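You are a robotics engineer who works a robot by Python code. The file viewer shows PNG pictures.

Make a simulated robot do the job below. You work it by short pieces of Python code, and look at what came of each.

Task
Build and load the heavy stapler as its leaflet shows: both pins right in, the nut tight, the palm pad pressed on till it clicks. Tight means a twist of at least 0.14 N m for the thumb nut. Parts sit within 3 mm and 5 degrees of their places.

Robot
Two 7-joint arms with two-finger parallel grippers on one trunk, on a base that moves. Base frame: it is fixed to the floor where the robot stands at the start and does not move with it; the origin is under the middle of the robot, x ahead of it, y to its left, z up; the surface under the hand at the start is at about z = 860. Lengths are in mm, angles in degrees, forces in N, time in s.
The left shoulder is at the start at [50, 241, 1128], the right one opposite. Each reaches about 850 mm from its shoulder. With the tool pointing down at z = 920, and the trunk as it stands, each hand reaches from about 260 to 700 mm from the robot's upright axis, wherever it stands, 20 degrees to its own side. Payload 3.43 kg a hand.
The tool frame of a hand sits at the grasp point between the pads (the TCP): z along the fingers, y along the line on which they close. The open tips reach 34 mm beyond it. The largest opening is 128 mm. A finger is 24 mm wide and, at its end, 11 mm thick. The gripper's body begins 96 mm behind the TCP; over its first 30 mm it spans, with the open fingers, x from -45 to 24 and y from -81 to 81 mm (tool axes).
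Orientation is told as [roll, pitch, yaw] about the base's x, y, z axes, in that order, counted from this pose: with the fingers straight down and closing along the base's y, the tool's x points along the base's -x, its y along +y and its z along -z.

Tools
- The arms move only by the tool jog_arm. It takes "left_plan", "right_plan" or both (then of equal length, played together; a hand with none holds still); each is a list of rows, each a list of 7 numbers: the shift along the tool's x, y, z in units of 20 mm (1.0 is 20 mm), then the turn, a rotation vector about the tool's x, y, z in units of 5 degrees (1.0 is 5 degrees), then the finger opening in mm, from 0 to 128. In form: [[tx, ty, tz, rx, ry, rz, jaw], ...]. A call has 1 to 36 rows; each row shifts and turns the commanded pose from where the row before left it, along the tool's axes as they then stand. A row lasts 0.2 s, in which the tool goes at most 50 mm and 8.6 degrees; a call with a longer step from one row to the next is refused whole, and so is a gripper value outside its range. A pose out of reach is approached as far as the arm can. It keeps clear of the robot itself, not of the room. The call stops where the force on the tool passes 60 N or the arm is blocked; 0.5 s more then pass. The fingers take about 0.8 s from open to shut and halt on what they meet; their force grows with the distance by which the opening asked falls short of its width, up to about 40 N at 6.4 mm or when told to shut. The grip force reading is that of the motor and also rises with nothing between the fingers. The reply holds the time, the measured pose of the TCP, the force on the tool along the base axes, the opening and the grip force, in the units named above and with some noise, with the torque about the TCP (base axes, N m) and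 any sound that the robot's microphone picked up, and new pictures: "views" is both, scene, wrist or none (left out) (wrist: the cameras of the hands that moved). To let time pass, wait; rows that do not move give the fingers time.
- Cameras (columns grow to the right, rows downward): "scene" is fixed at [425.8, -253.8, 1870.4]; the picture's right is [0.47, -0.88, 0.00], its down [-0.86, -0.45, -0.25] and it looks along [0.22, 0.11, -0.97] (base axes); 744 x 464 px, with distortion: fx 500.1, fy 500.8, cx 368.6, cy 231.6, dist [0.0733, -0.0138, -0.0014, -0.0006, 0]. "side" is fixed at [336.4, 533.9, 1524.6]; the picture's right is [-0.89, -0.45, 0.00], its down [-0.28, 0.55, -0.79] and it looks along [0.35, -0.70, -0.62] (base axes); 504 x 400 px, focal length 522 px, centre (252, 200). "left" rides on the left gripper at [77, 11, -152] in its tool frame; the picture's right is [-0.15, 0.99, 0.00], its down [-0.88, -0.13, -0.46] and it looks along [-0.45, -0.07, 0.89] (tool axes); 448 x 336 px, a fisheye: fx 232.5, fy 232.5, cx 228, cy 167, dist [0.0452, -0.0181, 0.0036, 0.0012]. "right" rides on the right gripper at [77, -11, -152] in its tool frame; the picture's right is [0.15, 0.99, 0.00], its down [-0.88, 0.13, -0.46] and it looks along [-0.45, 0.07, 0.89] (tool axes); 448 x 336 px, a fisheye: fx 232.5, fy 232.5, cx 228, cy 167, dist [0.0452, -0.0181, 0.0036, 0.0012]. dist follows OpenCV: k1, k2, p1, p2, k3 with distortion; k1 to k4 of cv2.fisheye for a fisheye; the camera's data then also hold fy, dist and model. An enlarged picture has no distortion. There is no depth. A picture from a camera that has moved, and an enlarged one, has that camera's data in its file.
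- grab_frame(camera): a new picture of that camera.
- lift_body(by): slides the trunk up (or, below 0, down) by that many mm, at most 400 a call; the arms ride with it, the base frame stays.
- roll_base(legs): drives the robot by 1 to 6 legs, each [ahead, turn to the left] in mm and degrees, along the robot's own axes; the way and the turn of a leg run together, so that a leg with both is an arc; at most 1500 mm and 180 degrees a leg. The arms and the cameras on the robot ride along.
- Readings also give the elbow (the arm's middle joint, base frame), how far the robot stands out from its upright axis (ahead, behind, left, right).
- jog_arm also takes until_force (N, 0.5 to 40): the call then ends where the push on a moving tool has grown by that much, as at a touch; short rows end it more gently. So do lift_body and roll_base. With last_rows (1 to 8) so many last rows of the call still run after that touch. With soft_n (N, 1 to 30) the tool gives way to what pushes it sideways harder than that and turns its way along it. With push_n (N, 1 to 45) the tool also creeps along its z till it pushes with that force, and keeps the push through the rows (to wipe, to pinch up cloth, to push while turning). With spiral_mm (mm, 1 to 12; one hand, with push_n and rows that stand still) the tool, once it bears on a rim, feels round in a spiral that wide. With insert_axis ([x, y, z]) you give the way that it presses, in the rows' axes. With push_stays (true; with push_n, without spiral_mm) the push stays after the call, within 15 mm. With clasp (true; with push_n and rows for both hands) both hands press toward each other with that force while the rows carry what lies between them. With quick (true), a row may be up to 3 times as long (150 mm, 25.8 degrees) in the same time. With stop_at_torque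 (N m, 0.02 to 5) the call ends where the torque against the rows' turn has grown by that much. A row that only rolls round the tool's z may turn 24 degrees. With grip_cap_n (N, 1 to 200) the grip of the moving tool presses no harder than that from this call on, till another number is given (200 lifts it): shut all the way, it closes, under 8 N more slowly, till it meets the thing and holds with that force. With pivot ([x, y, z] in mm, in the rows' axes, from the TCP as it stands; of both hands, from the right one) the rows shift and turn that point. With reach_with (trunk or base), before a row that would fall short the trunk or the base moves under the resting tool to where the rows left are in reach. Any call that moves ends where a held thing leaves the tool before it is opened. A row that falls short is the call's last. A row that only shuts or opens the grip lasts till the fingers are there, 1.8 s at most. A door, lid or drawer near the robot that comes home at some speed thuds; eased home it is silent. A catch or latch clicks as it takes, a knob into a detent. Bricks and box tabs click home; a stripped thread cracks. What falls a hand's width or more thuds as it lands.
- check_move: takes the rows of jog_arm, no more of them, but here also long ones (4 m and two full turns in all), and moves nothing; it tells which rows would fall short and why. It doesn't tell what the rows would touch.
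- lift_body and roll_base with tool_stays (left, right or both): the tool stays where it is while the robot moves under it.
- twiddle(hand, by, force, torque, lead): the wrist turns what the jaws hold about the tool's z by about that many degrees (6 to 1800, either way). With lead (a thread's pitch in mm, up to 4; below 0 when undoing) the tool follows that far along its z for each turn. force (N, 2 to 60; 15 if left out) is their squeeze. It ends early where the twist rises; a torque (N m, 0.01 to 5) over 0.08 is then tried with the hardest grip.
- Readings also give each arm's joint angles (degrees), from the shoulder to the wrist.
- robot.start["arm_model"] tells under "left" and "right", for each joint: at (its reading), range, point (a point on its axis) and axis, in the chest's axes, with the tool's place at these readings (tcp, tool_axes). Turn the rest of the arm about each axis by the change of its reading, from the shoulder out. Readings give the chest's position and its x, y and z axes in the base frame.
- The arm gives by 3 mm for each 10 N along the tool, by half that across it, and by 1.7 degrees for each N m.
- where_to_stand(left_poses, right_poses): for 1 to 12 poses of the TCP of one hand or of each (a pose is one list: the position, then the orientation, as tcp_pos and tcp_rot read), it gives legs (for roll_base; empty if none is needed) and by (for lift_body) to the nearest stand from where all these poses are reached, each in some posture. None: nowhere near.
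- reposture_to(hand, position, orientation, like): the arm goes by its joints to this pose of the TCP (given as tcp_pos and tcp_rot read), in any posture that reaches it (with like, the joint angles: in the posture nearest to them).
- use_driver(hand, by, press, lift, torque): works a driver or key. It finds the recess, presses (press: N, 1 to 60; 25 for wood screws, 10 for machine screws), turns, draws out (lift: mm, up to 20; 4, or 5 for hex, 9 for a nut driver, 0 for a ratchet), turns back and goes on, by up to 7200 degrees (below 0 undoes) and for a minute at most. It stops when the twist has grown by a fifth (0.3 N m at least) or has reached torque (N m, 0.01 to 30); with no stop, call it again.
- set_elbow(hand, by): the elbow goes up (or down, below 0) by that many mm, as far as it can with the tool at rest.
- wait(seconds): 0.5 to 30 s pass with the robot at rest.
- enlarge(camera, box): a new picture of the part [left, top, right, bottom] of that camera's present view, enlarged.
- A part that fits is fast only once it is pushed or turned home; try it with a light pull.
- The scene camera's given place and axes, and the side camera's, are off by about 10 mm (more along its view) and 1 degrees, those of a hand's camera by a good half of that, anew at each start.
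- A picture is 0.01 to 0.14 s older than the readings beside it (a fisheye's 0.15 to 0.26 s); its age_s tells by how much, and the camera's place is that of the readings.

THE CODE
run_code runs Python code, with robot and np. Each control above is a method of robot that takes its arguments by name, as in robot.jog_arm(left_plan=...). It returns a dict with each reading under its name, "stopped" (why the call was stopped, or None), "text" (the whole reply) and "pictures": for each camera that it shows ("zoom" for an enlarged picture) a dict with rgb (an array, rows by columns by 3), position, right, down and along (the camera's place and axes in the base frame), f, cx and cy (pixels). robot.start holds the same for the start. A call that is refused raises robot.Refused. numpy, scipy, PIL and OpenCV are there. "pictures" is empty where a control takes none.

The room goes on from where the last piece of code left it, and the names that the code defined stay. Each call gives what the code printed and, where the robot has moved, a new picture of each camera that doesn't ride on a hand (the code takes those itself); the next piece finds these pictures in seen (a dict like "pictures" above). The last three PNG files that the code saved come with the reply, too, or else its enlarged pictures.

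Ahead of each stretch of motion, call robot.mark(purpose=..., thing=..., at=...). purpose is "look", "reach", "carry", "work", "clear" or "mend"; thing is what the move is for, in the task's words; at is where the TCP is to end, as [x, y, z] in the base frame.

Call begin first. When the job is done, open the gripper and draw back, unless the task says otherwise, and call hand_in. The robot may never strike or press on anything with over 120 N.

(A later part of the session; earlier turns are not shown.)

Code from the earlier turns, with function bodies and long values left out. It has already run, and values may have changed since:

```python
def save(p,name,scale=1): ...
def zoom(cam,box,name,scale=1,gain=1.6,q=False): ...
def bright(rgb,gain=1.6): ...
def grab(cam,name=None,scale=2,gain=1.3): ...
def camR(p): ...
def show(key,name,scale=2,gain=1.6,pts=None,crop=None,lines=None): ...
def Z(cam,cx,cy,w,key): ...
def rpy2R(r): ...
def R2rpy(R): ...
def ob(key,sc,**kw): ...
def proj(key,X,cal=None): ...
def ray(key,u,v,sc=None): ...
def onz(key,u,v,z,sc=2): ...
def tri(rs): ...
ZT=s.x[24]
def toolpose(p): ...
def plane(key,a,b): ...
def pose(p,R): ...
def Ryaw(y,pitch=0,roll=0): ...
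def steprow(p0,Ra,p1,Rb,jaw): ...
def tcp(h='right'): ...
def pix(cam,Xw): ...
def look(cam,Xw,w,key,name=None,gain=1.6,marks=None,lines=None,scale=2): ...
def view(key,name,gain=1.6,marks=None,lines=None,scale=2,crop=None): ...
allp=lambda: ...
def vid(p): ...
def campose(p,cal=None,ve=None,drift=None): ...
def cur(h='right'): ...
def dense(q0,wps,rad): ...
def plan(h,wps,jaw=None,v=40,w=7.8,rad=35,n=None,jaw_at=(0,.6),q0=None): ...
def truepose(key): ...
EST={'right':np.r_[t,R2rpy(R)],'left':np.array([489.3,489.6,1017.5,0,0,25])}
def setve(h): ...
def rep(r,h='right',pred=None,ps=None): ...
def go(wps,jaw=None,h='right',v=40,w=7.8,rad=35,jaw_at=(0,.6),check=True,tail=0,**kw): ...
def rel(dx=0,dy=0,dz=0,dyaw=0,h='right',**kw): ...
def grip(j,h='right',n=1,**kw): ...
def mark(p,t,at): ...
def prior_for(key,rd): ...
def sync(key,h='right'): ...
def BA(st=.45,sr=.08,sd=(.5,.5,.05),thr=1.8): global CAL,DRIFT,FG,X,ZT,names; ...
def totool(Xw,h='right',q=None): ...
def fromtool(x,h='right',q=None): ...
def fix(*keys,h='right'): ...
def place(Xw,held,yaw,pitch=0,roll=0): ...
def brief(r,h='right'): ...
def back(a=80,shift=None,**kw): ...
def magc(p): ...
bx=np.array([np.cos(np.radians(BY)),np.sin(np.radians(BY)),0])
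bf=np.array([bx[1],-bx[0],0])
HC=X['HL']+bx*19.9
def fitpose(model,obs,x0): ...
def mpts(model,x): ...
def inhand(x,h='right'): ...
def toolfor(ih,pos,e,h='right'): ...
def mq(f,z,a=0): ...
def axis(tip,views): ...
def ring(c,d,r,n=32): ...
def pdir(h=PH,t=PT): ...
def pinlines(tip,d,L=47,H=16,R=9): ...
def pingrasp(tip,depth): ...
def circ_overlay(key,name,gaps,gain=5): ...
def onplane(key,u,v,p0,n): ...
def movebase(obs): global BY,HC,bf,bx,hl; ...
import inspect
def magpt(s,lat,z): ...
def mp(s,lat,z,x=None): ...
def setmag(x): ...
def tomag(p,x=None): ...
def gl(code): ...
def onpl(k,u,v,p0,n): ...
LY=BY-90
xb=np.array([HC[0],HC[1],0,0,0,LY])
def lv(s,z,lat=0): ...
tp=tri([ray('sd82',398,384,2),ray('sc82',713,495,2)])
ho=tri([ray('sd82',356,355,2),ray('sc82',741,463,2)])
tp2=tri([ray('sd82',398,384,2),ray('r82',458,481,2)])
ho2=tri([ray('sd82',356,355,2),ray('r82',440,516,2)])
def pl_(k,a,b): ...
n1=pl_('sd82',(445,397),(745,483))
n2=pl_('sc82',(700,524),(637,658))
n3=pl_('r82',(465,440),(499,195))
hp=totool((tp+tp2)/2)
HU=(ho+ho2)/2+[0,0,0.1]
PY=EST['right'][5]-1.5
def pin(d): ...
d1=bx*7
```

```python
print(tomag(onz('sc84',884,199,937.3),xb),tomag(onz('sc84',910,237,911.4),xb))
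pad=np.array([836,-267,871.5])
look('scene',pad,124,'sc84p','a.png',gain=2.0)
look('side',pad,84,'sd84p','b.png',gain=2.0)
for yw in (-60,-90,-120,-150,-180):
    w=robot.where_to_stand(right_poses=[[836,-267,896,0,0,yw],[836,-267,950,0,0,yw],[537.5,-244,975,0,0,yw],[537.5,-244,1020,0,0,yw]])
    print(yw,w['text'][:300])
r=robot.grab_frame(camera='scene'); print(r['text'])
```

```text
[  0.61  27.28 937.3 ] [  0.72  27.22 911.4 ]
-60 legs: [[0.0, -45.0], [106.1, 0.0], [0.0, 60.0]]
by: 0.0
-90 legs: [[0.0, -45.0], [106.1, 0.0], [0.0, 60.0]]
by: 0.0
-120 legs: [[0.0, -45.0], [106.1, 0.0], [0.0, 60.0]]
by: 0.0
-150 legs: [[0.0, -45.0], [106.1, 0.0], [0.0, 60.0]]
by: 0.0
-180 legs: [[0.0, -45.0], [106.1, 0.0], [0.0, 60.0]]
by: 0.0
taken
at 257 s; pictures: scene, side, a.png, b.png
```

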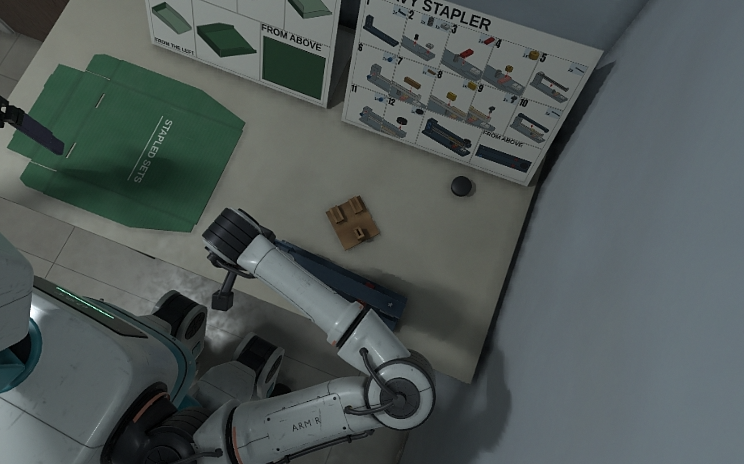

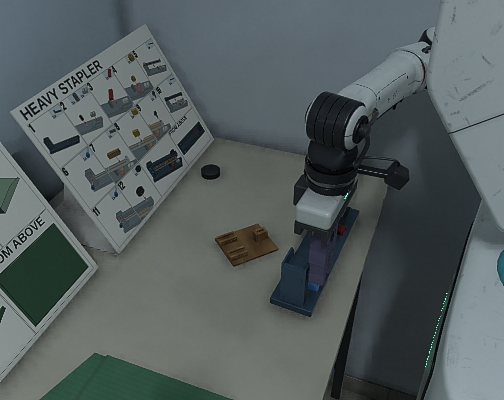

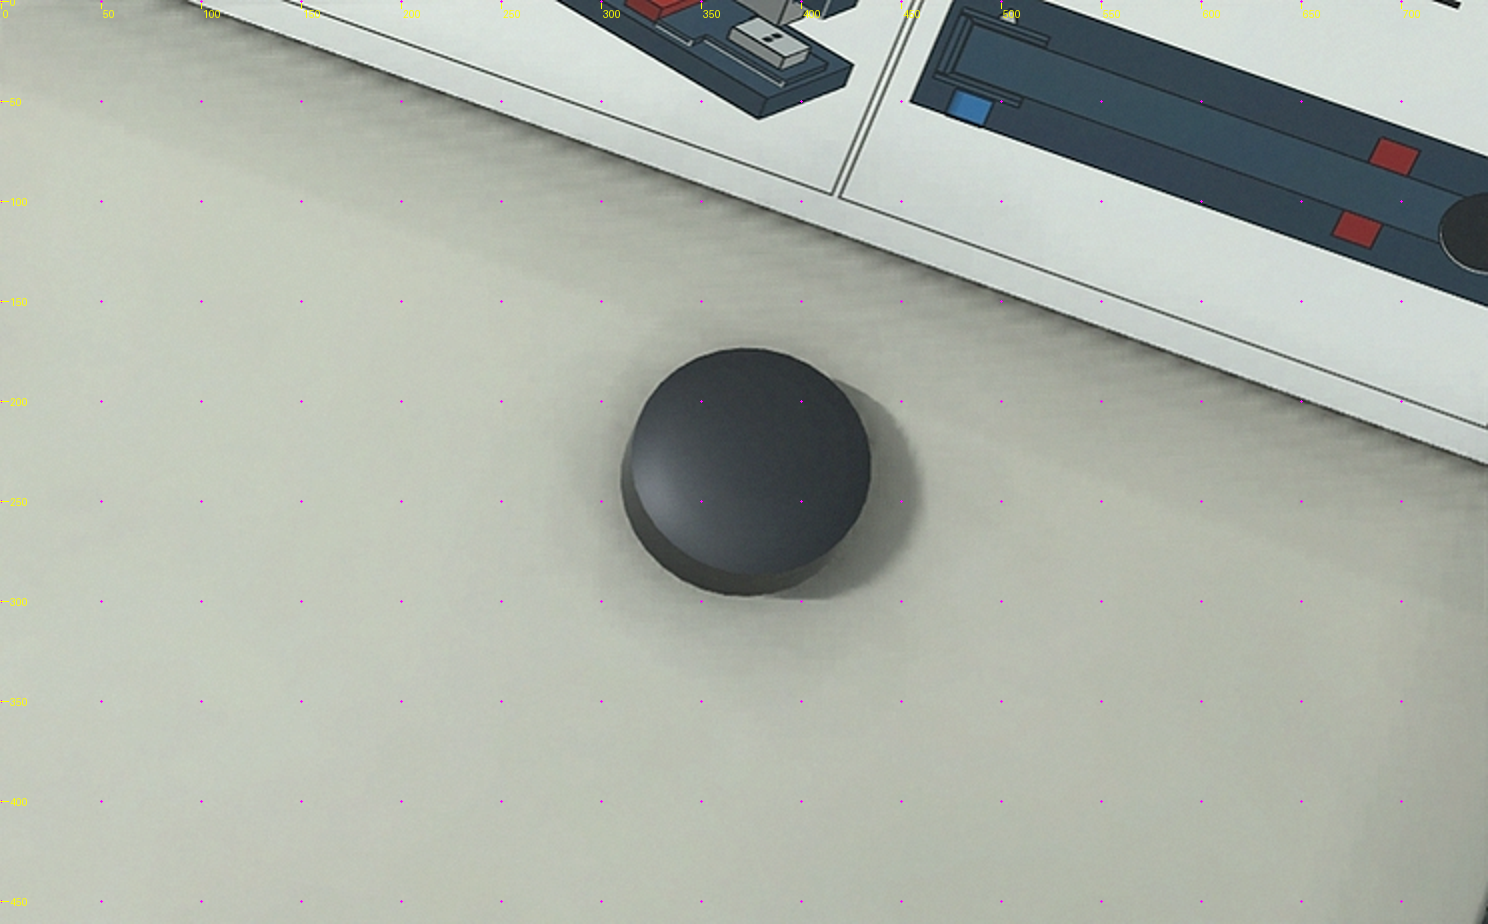

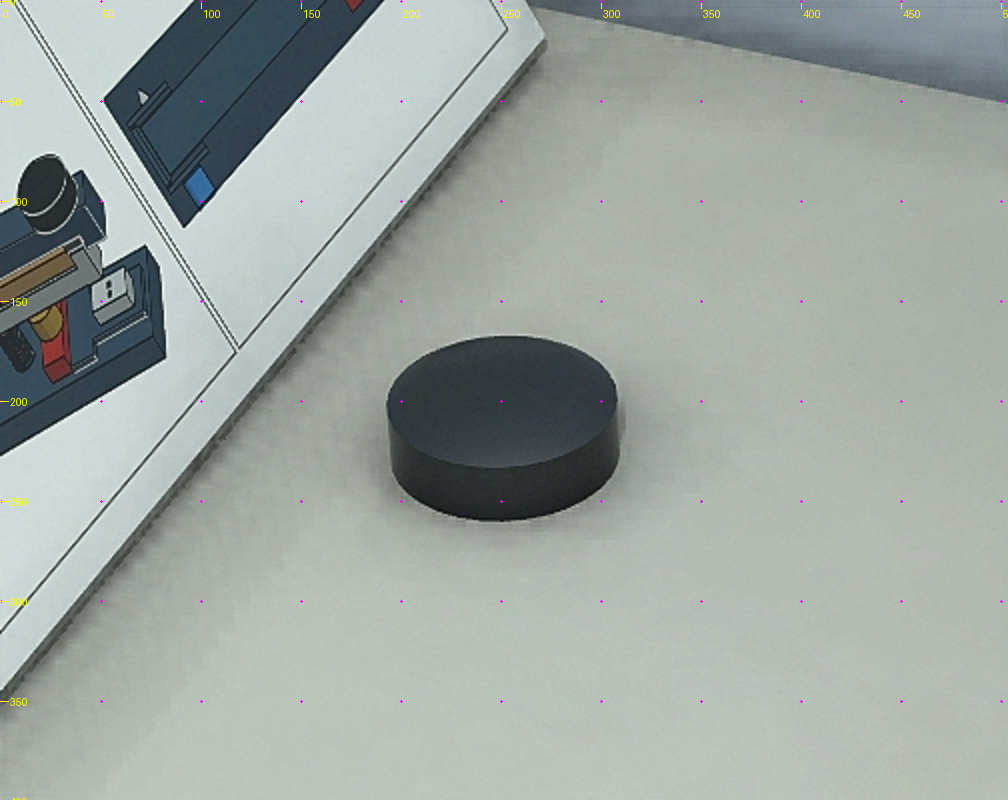

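```python
pad=tri([ray('sc84p',752,461,2),ray('sd84p',502,401.5,2)]); print(pad)
print(np.linalg.norm(onz('sc84p',632,458,pad[2])-onz('sc84p',872,464,pad[2])), onz('sd84p',500,467,pad[2]), onz('sd84p',503,521,ZT))
print('leaflet edge',onz('sc84p',190,0,ZT),onz('sc84p',1480,463,ZT))
for yw in (-25,-35,-45):
  for pt in (-10,-13,-16):
    q0=place([pad[0],pad[1],ZT+3.8],[0,0,34],yw,pt); q1=q0+[-5,0,60,0,0,0]
    w=robot.where_to_stand(right_poses=[list(map(float,q0)),list(map(float,q1))])
    print(yw,pt,q0,w['text'][:80].replace('\n',' '))
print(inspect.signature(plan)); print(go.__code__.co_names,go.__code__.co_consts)
```

```text
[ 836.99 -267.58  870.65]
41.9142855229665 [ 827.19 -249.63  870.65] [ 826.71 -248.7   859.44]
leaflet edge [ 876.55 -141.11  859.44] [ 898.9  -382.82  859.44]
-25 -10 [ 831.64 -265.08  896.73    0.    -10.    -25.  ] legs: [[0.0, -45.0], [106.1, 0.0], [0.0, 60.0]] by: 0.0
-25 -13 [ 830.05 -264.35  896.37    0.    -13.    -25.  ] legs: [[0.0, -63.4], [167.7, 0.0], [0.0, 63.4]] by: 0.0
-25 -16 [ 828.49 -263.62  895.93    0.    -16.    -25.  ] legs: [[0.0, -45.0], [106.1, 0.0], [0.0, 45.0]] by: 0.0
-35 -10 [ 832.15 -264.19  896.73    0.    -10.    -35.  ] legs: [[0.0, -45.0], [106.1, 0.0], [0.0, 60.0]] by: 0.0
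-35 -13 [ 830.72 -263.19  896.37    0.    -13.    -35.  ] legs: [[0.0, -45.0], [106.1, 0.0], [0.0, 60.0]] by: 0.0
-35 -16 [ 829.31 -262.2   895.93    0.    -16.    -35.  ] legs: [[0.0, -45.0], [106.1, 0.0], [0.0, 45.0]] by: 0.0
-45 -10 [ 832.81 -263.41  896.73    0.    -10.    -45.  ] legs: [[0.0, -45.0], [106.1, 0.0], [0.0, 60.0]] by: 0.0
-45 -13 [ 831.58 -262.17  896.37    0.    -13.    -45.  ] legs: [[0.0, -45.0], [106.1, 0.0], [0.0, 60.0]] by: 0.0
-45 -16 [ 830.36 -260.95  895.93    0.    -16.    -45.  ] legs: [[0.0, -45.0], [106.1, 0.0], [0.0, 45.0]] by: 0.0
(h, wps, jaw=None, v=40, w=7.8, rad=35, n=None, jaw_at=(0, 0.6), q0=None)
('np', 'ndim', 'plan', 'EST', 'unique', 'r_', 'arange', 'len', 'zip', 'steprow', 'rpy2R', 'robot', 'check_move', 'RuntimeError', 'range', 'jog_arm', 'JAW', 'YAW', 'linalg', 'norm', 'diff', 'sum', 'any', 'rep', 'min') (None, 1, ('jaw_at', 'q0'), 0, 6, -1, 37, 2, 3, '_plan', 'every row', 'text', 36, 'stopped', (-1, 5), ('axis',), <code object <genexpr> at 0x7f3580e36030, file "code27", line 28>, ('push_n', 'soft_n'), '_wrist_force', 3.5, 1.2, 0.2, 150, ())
at 257 s; pictures: scene, side
```

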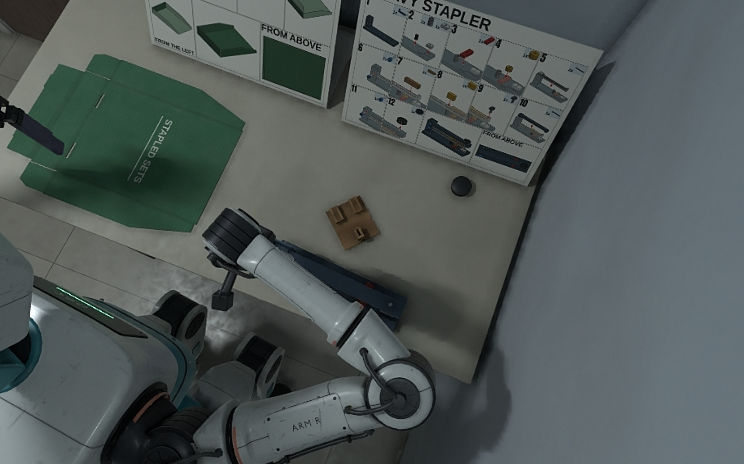

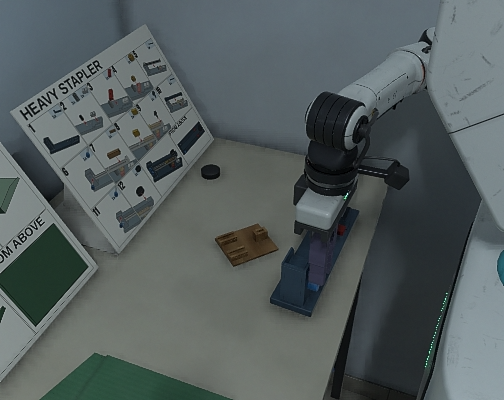

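```python
e=EST['right'].copy()
o_=plan('right',[[e[0]-5,e[1],1010,0,0,e[5]]],jaw=60,q0=e); print(type(o_),len(o_), np.shape(o_[0]))
def test(wps):
    o_=plan('right',wps,jaw=60,q0=EST['right'])
    rows=o_[0] if isinstance(o_,tuple) else o_
    return robot.check_move(right_plan=np.array(rows).tolist())['text'],len(rows)
for yw,pt in [(-30,-13),(-30,-17),(-40,-15),(-40,-20)]:
    q0=place([pad[0],pad[1],ZT+3.8],[0,0,34],yw,pt); q1=q0+[-12,5,70,0,0,0]
    print(yw,pt,test([[e[0]-5,e[1],1015,0,0,e[5]],list(q1),list(q0)]))
```

```text
<class 'tuple'> 2 (3, 7)
-30 -13 ('every row is in reach', 15)
-30 -17 ('every row is in reach', 15)
-40 -15 ('every row is in reach', 15)
-40 -20 ('every row is in reach', 15)
at 257 s; pictures: scene, side
```

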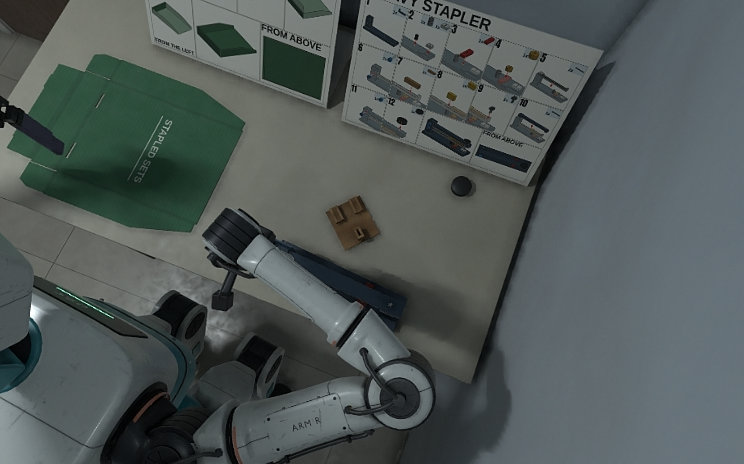

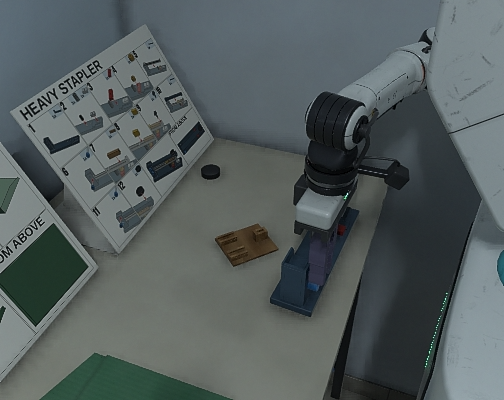

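```python
stud0=mp(229,0.3,951,xb)
for yw,pt in [(-28,-5),(-28,-7),(-28,-9),(-28,-11),(-22,-11)]:
    q0=place([pad[0],pad[1],ZT+3.3],[0,0,34],yw,pt); q1=q0+[-22,8,70,0,0,0]
    print(yw,pt,test([[e[0]-5,e[1],1015,0,0,e[5]],list(q1),list(q0)])[0][:250])
q2=place(stud0,[0,0,34],-88,-11)
q0=place([pad[0],pad[1],ZT+3.3],[0,0,34],-28,-11); q1=q0+[-22,8,70,0,0,0]
print(test([[e[0]-5,e[1],1015,0,0,e[5]],list(q1),list(q0),list(q1),list(q2+[0,0,40,0,0,0]),list(q2-[0,0,20,0,0,0])]))
```

```text
-28 -5 right hand would fall short: row 14 (row 14: the arm is stretched; short by 20.0 mm and 0.0 degrees; no clear posture reaches the last pose from here; it does with the base 100.0 mm ahead and 0.0 to the left; it does with the tool turned by [-7.0, -1
-28 -7 every row is in reach
-28 -9 every row is in reach
-28 -11 every row is in reach
-22 -11 every row is in reach
('every row is in reach', 24)
at 257 s; pictures: scene, side
```

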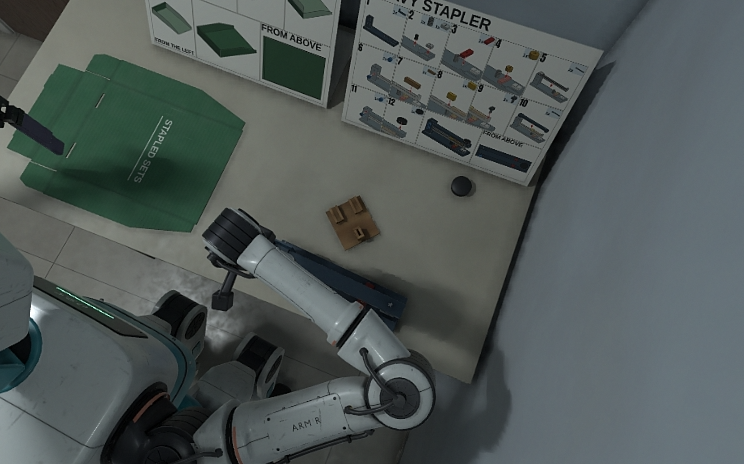

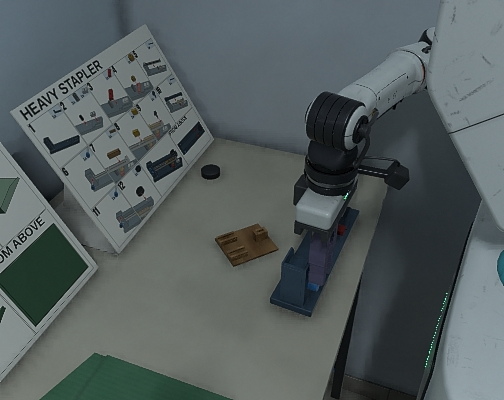

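```python
e=EST['right'].copy()
mark('clear','upper pin',[e[0]-8,e[1],1010])
grip(30,n=1)
GY,GP=-28,-11
def padg(z,c=None):
    c=pad if c is None else c
    return place([c[0],c[1],ZT+z],[0,0,34],GY,GP)
# the finger's middle line shall cross the pad's axis at mid-height of the contact
def padq(h,c=None):
    c=pad if c is None else c
    return place([c[0],c[1],ZT+3.4+4+h],[0,0,30],GY,GP)
mark('reach','palm pad',padq(0)[:3])
r=go([[e[0]-10,e[1],1022,0,0,e[5]],[640,-120,1012,0,-5,-13],list(padq(75)+[-20,8,0,0,0,0]),list(padq(18))],jaw=60,rad=22,jaw_at=(0.25,0.65),tail=3)
look('right',pad,110,'r85','a.png')
look('side',HC+[-10,0,20],84,'sd85','b.png')
look('scene',HC+[0,-115,35],200,'sc85','c.png')
```

```text
right t 257.9 EST [494.83 -16.03 970.37  -0.05   0.09   0.41] cam [493.8  -16.12 971.63] read [495.7 -16.2 971. ] dev [-0.21 -0.32  2.37  0.    0.06  0.02] 
   F [0.1, 0.0, 0.3] T [0.0, 0.04, 0.0] open 29.8 grip 0.0 elbow [419.7, -306.2, 1184.2] j [106.1, 49.5, -89.7, 129.5, -73.8, 93.0, -100.9] stopped: None
right t 261.6 EST [ 833.   -266.39  913.64   -0.02  -11.19  -28.02] cam [ 833.84 -266.22  913.53] read [ 832.4 -266.9  913.6] dev [ 1.19 -1.67 -0.73 -0.02 -0.2  -0.03] 
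   F [0.4, 0.1, 0.6] T [0.0, -0.02, 0.03] open 59.7 grip 0.1 elbow [491.8, -227.4, 1138.2] j [93.1, 30.5, -93.9, 31.7, -91.9, 81.2, -151.4] stopped: None
at 262 s; pictures: scene, side, a.png, b.png, c.png
```

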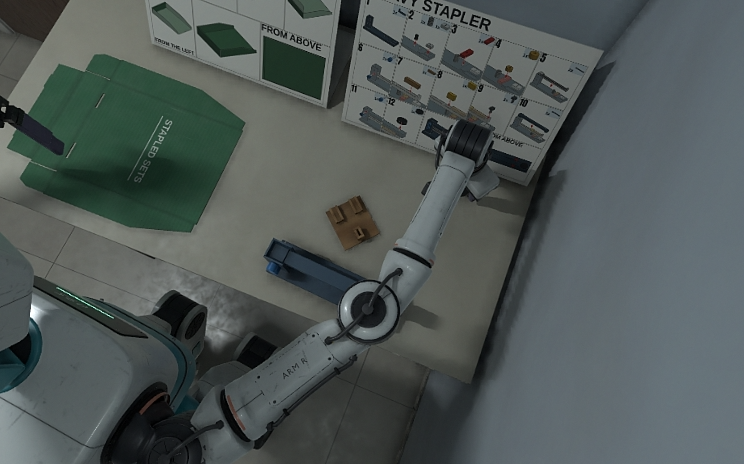

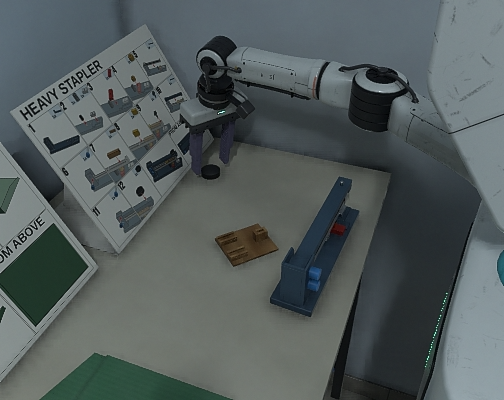

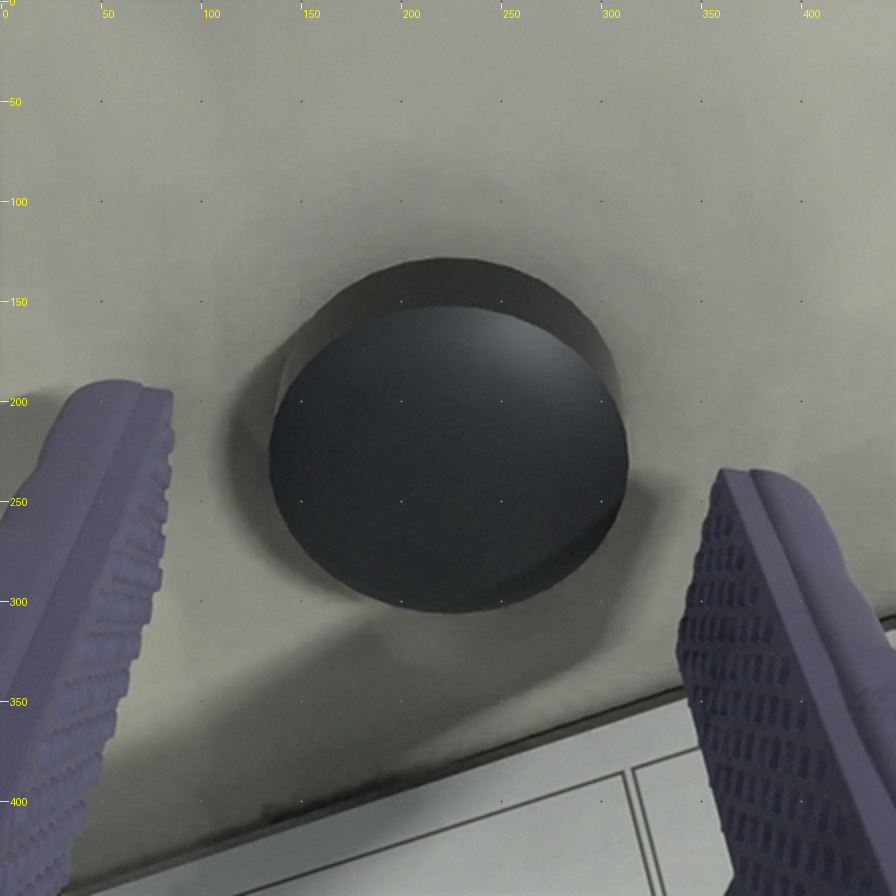

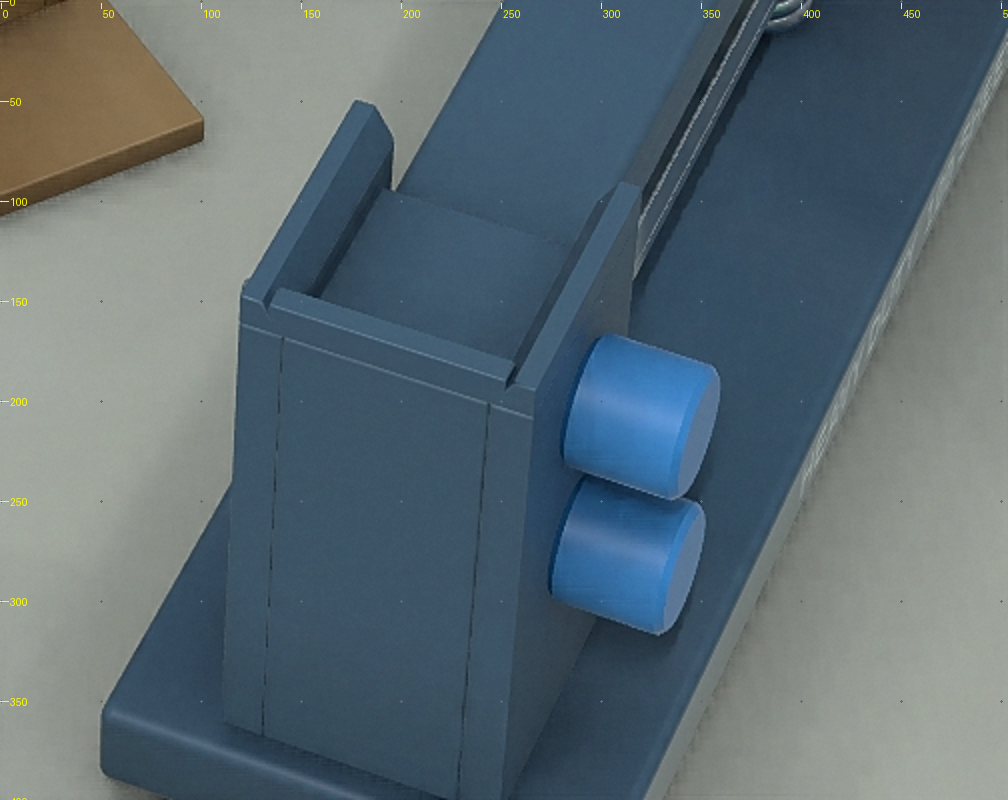

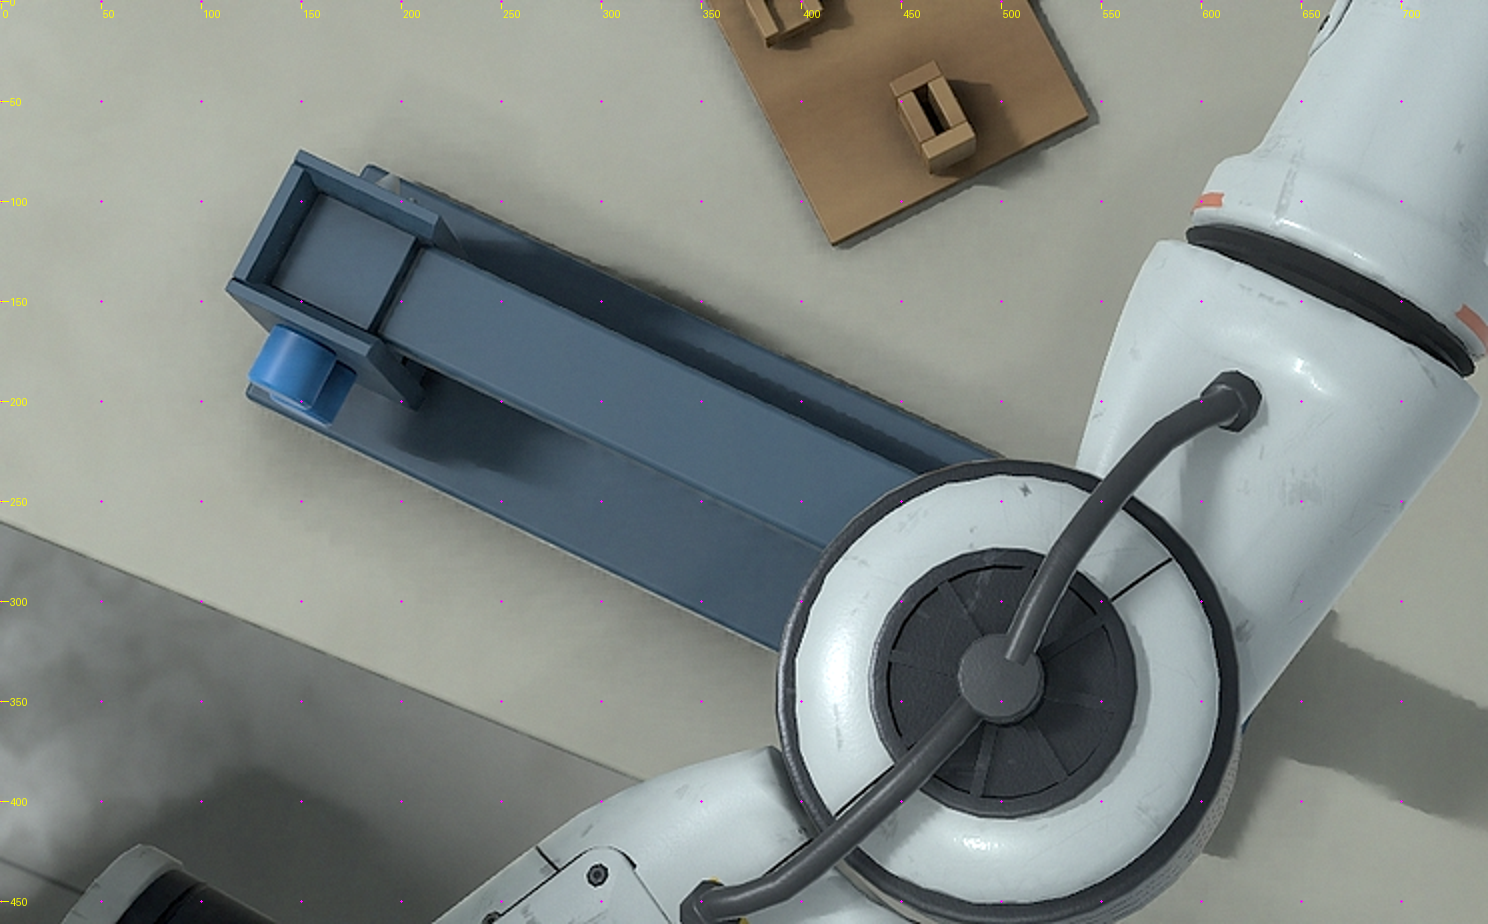

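```python
def cfit(k,uv,z):
    p_=np.array([onz(k,u,v,z)[:2] for u,v in uv]); A_=np.c_[2*p_,np.ones(len(p_))]; s_=np.linalg.lstsq(A_,(p_**2).sum(1),rcond=None)[0]
    return np.array([s_[0],s_[1],z]),np.sqrt(s_[2]+s_[0]**2+s_[1]**2)
pc,pr=cfit('r85',[(268,458),(629,462),(450,306),(448,613)],pad[2]); print(pc,pr,pc-pad)
r=go([list(padq(0,(pc*2+pad)/3))],v=4,until_force=3,tail=1)
look('right',pad,110,'r86','a.png')
look('side',pad,84,'sd86','b.png',marks=[fromtool([sx,sy,34]) for sx in(-12,12) for sy in (-30,30)])
look('side',stud0,84,'sd86s','c.png')
print([fromtool([sx,0,34]) for sx in (-12,12)], totool(pc-[0,0,4]))
```

```text
[ 837.79 -267.62  870.65] 21.036636805976674 [ 0.8  -0.04  0.  ]
right t 263.4 EST [ 831.35 -263.99  896.6    -0.02  -11.13  -28.02] cam [ 830.38 -262.21  896.81] read [ 830.8 -264.5  896.8] dev [-1.88  1.57  0.51 -0.04 -0.2  -0.04] 
   F [0.3, -0.7, -0.4] T [0.02, -0.01, -0.03] open 59.7 grip 0.0 elbow [489.3, -232.0, 1130.1] j [91.6, 31.6, -94.1, 34.2, -92.2, 79.6, -149.8] stopped: None
[array([ 847.53, -272.62,  865.55]), array([ 826.74, -261.55,  860.92])] [-1.47 -0.17 30.81]
at 263 s; pictures: scene, side, a.png, b.png, c.png
```

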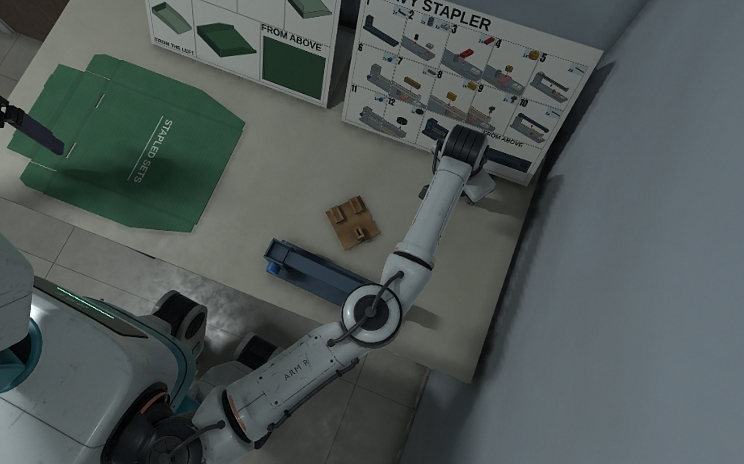

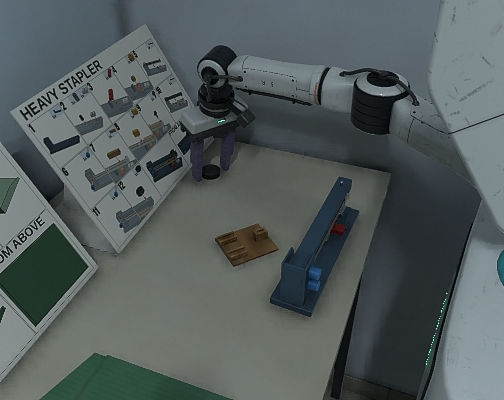

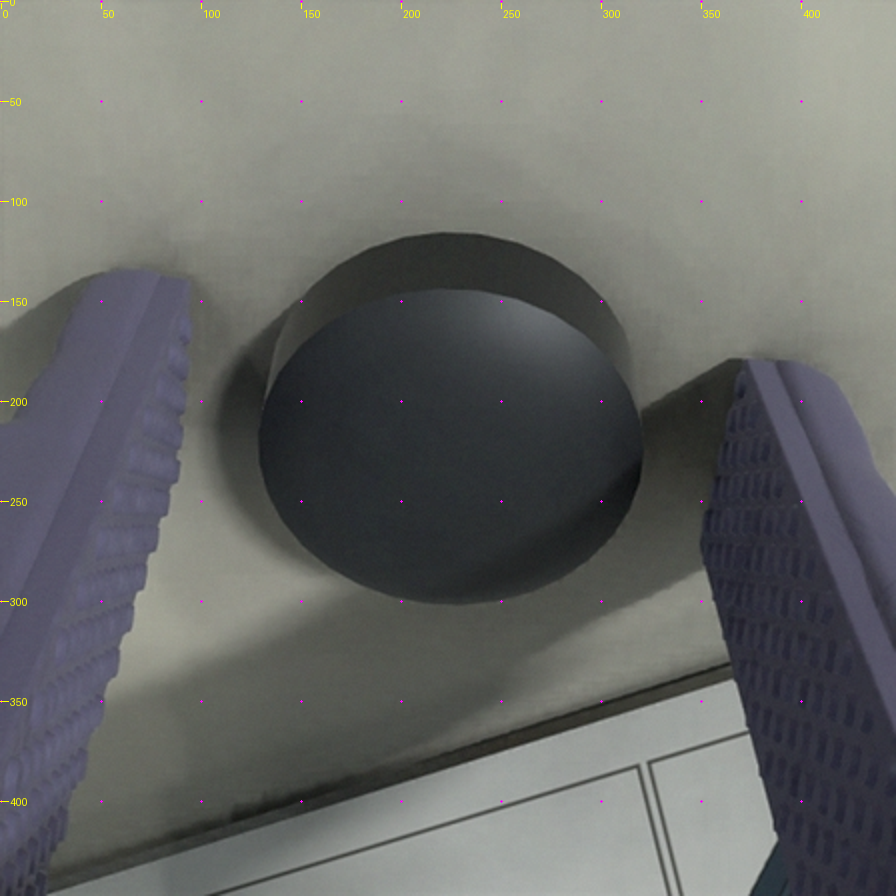

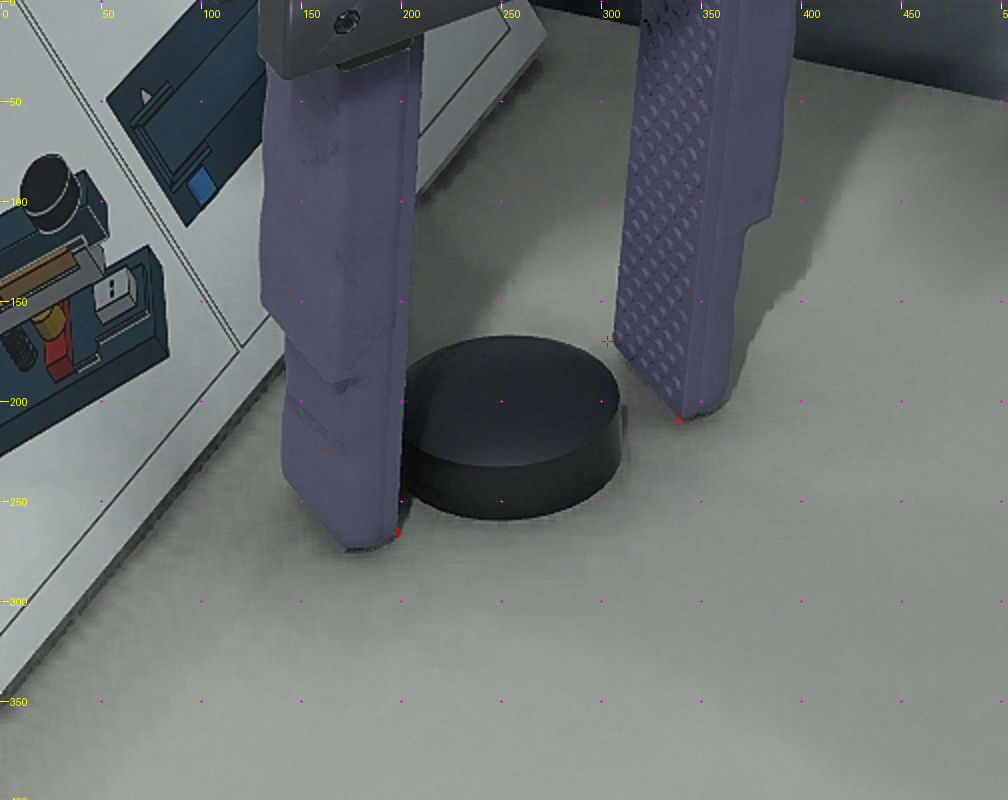

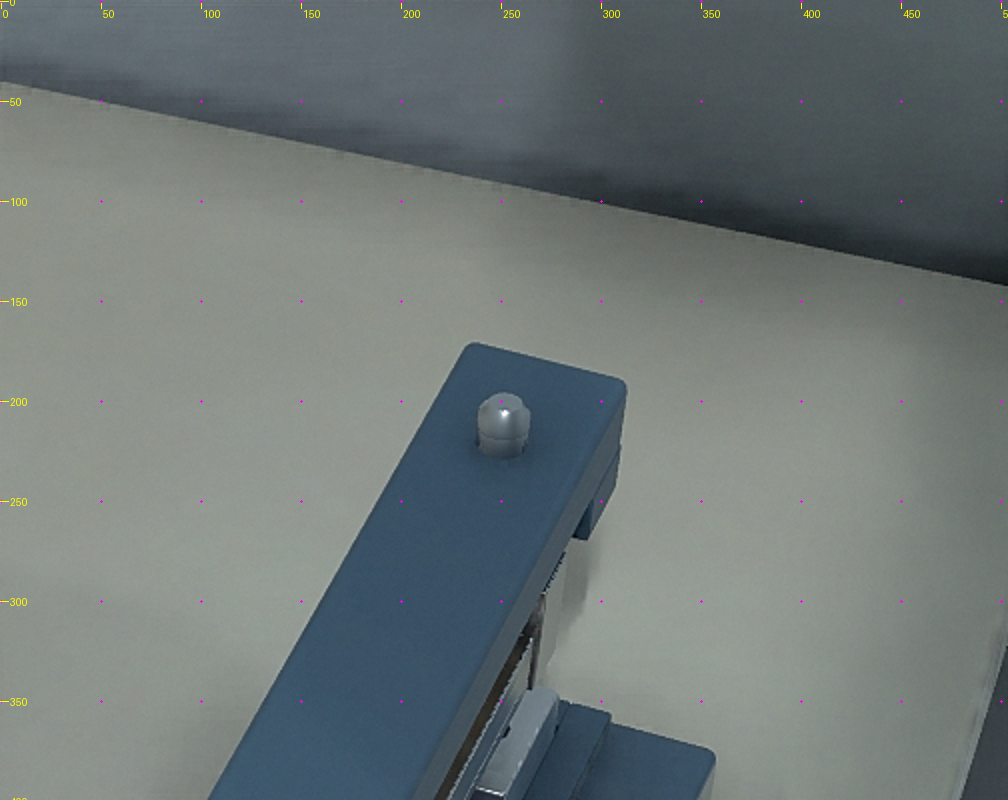

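```python
grip(0,n=2,grip_cap_n=200)
look('right',pad,110,'r87','a.png')
look('side',pad,84,'sd87','b.png')
stud=tri([ray('sd86s',505,402,2),ray('sc79',1164,645,2)]); print(stud,tomag(stud,xb))
print(tomag(onpl('sd86s',505,402,mp(228.9,0,0,xb),bf),xb))
```

```text
right t 264.6 EST [ 830.97 -264.17  897.13    0.04  -11.09  -28.04] cam [ 830.05 -264.27  897.12] read [ 831.2 -264.4  898.1] dev [-0.72 -0.35  1.01  0.11  0.06 -0.04] 
   F [-0.5, -1.0, 0.5] T [0.02, 0.02, 0.0] open 40.9 grip 39.9 elbow [488.5, -229.8, 1132.0] j [91.6, 31.2, -94.0, 33.3, -92.0, 79.7, -150.3] stopped: None
[ 537.46 -243.68  951.19] [228.45  -0.04 951.19]
[228.9    0.28 950.86]
at 265 s; pictures: scene, side, a.png, b.png
```

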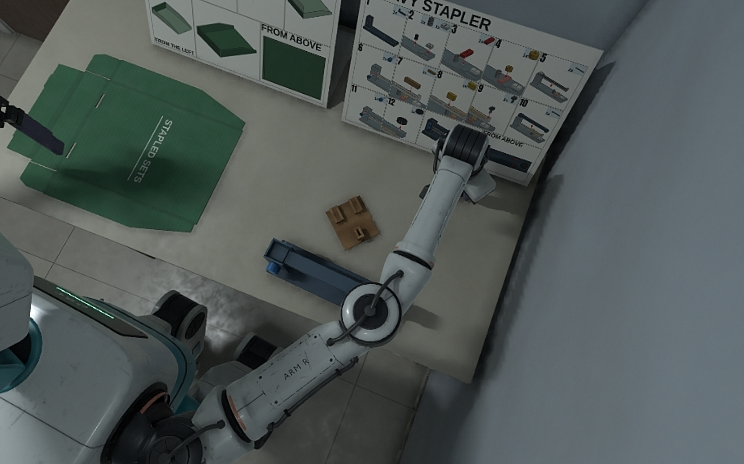

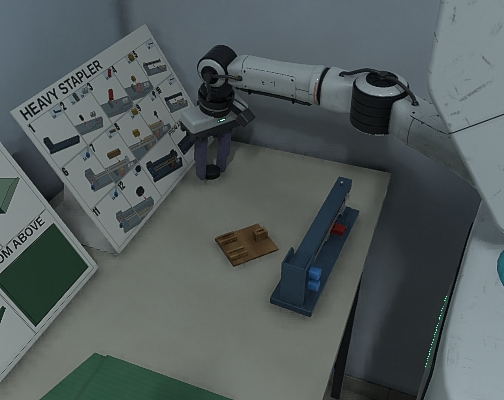

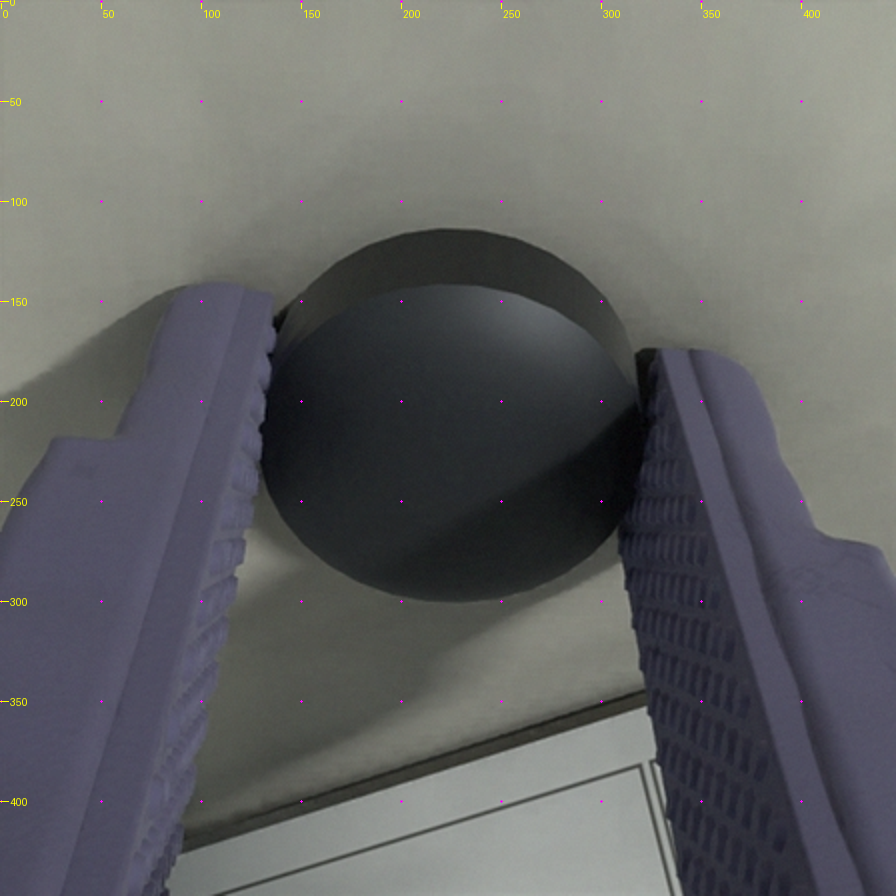

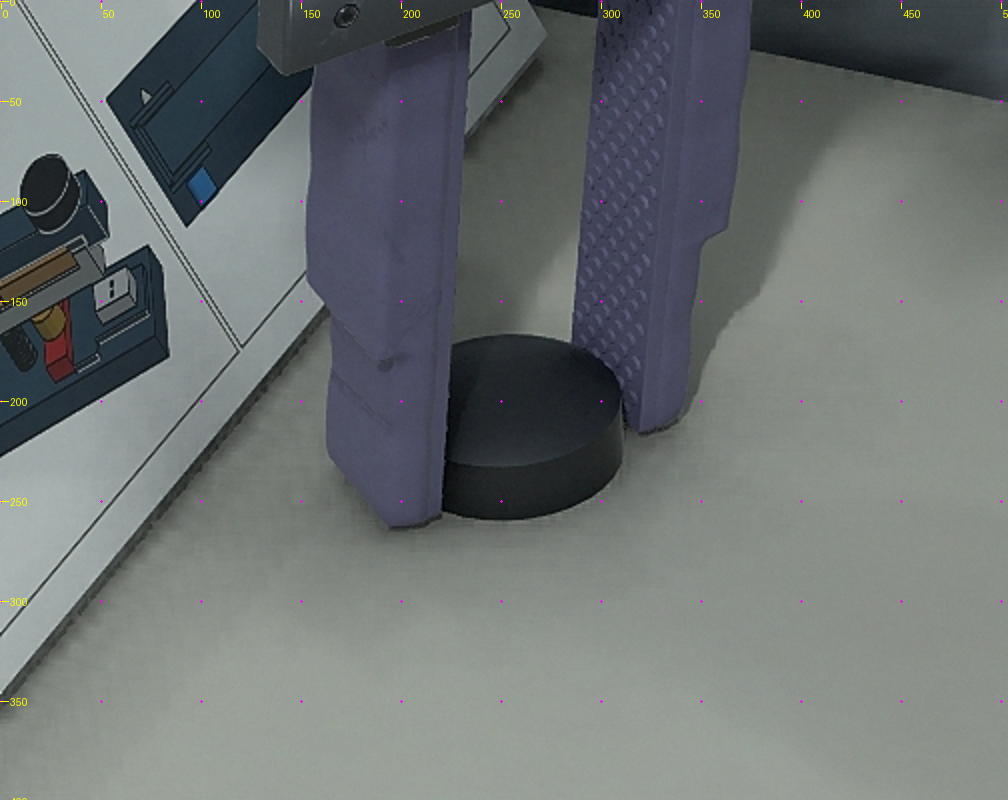

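```python
pc,pr=cfit('r87',[(262,470),(636,402),(450,284),(452,602),(330,566),(590,554)],pad[2]); print(pc,pr)
hpad=totool([pc[0],pc[1],ZT]); print(hpad)
stud=mp(228.7,0.15,951,xb)
GP2=EST['right'][4]
tgt=place(stud+[0,0,9],hpad,LY,GP2); print(tgt)
mark('carry','palm pad',tgt[:3])
e=EST['right'].copy()
r=go([[e[0]-18,e[1]+6,960,0,GP2,e[5]],[tgt[0]+110,tgt[1]-8,1026,0,GP2,LY+22],[tgt[0],tgt[1],1024,0,GP2,LY],list(tgt)],rad=20,tail=3)
look('right',stud+[0,15,10],120,'r88','a.png')
look('side',stud+[0,0,5],84,'sd88','b.png')
look('scene',stud,124,'sc88','c.png')
```

```text
[ 836.71 -267.26  870.65] 21.019288528249692
[ 0.85 -0.06 38.23]
[ 537.53 -237.41  997.68    0.    -11.09  -88.39]
right t 267.7 EST [ 537.23 -236.66  998.56   -0.11  -11.17  -88.2 ] cam [ 537.7  -235.84  998.43] read [ 536.7 -237.3  998.9] dev [-0.33  0.84  0.98 -0.12 -0.09  0.21] 
   F [-0.2, 0.0, -1.0] T [0.0, -0.03, 0.02] open 40.9 grip 39.6 elbow [312.8, -377.2, 1160.4] j [110.8, 74.5, -92.8, 117.0, -85.9, 110.1, -51.4] stopped: None
at 268 s; pictures: scene, side, a.png, b.png, c.png
```

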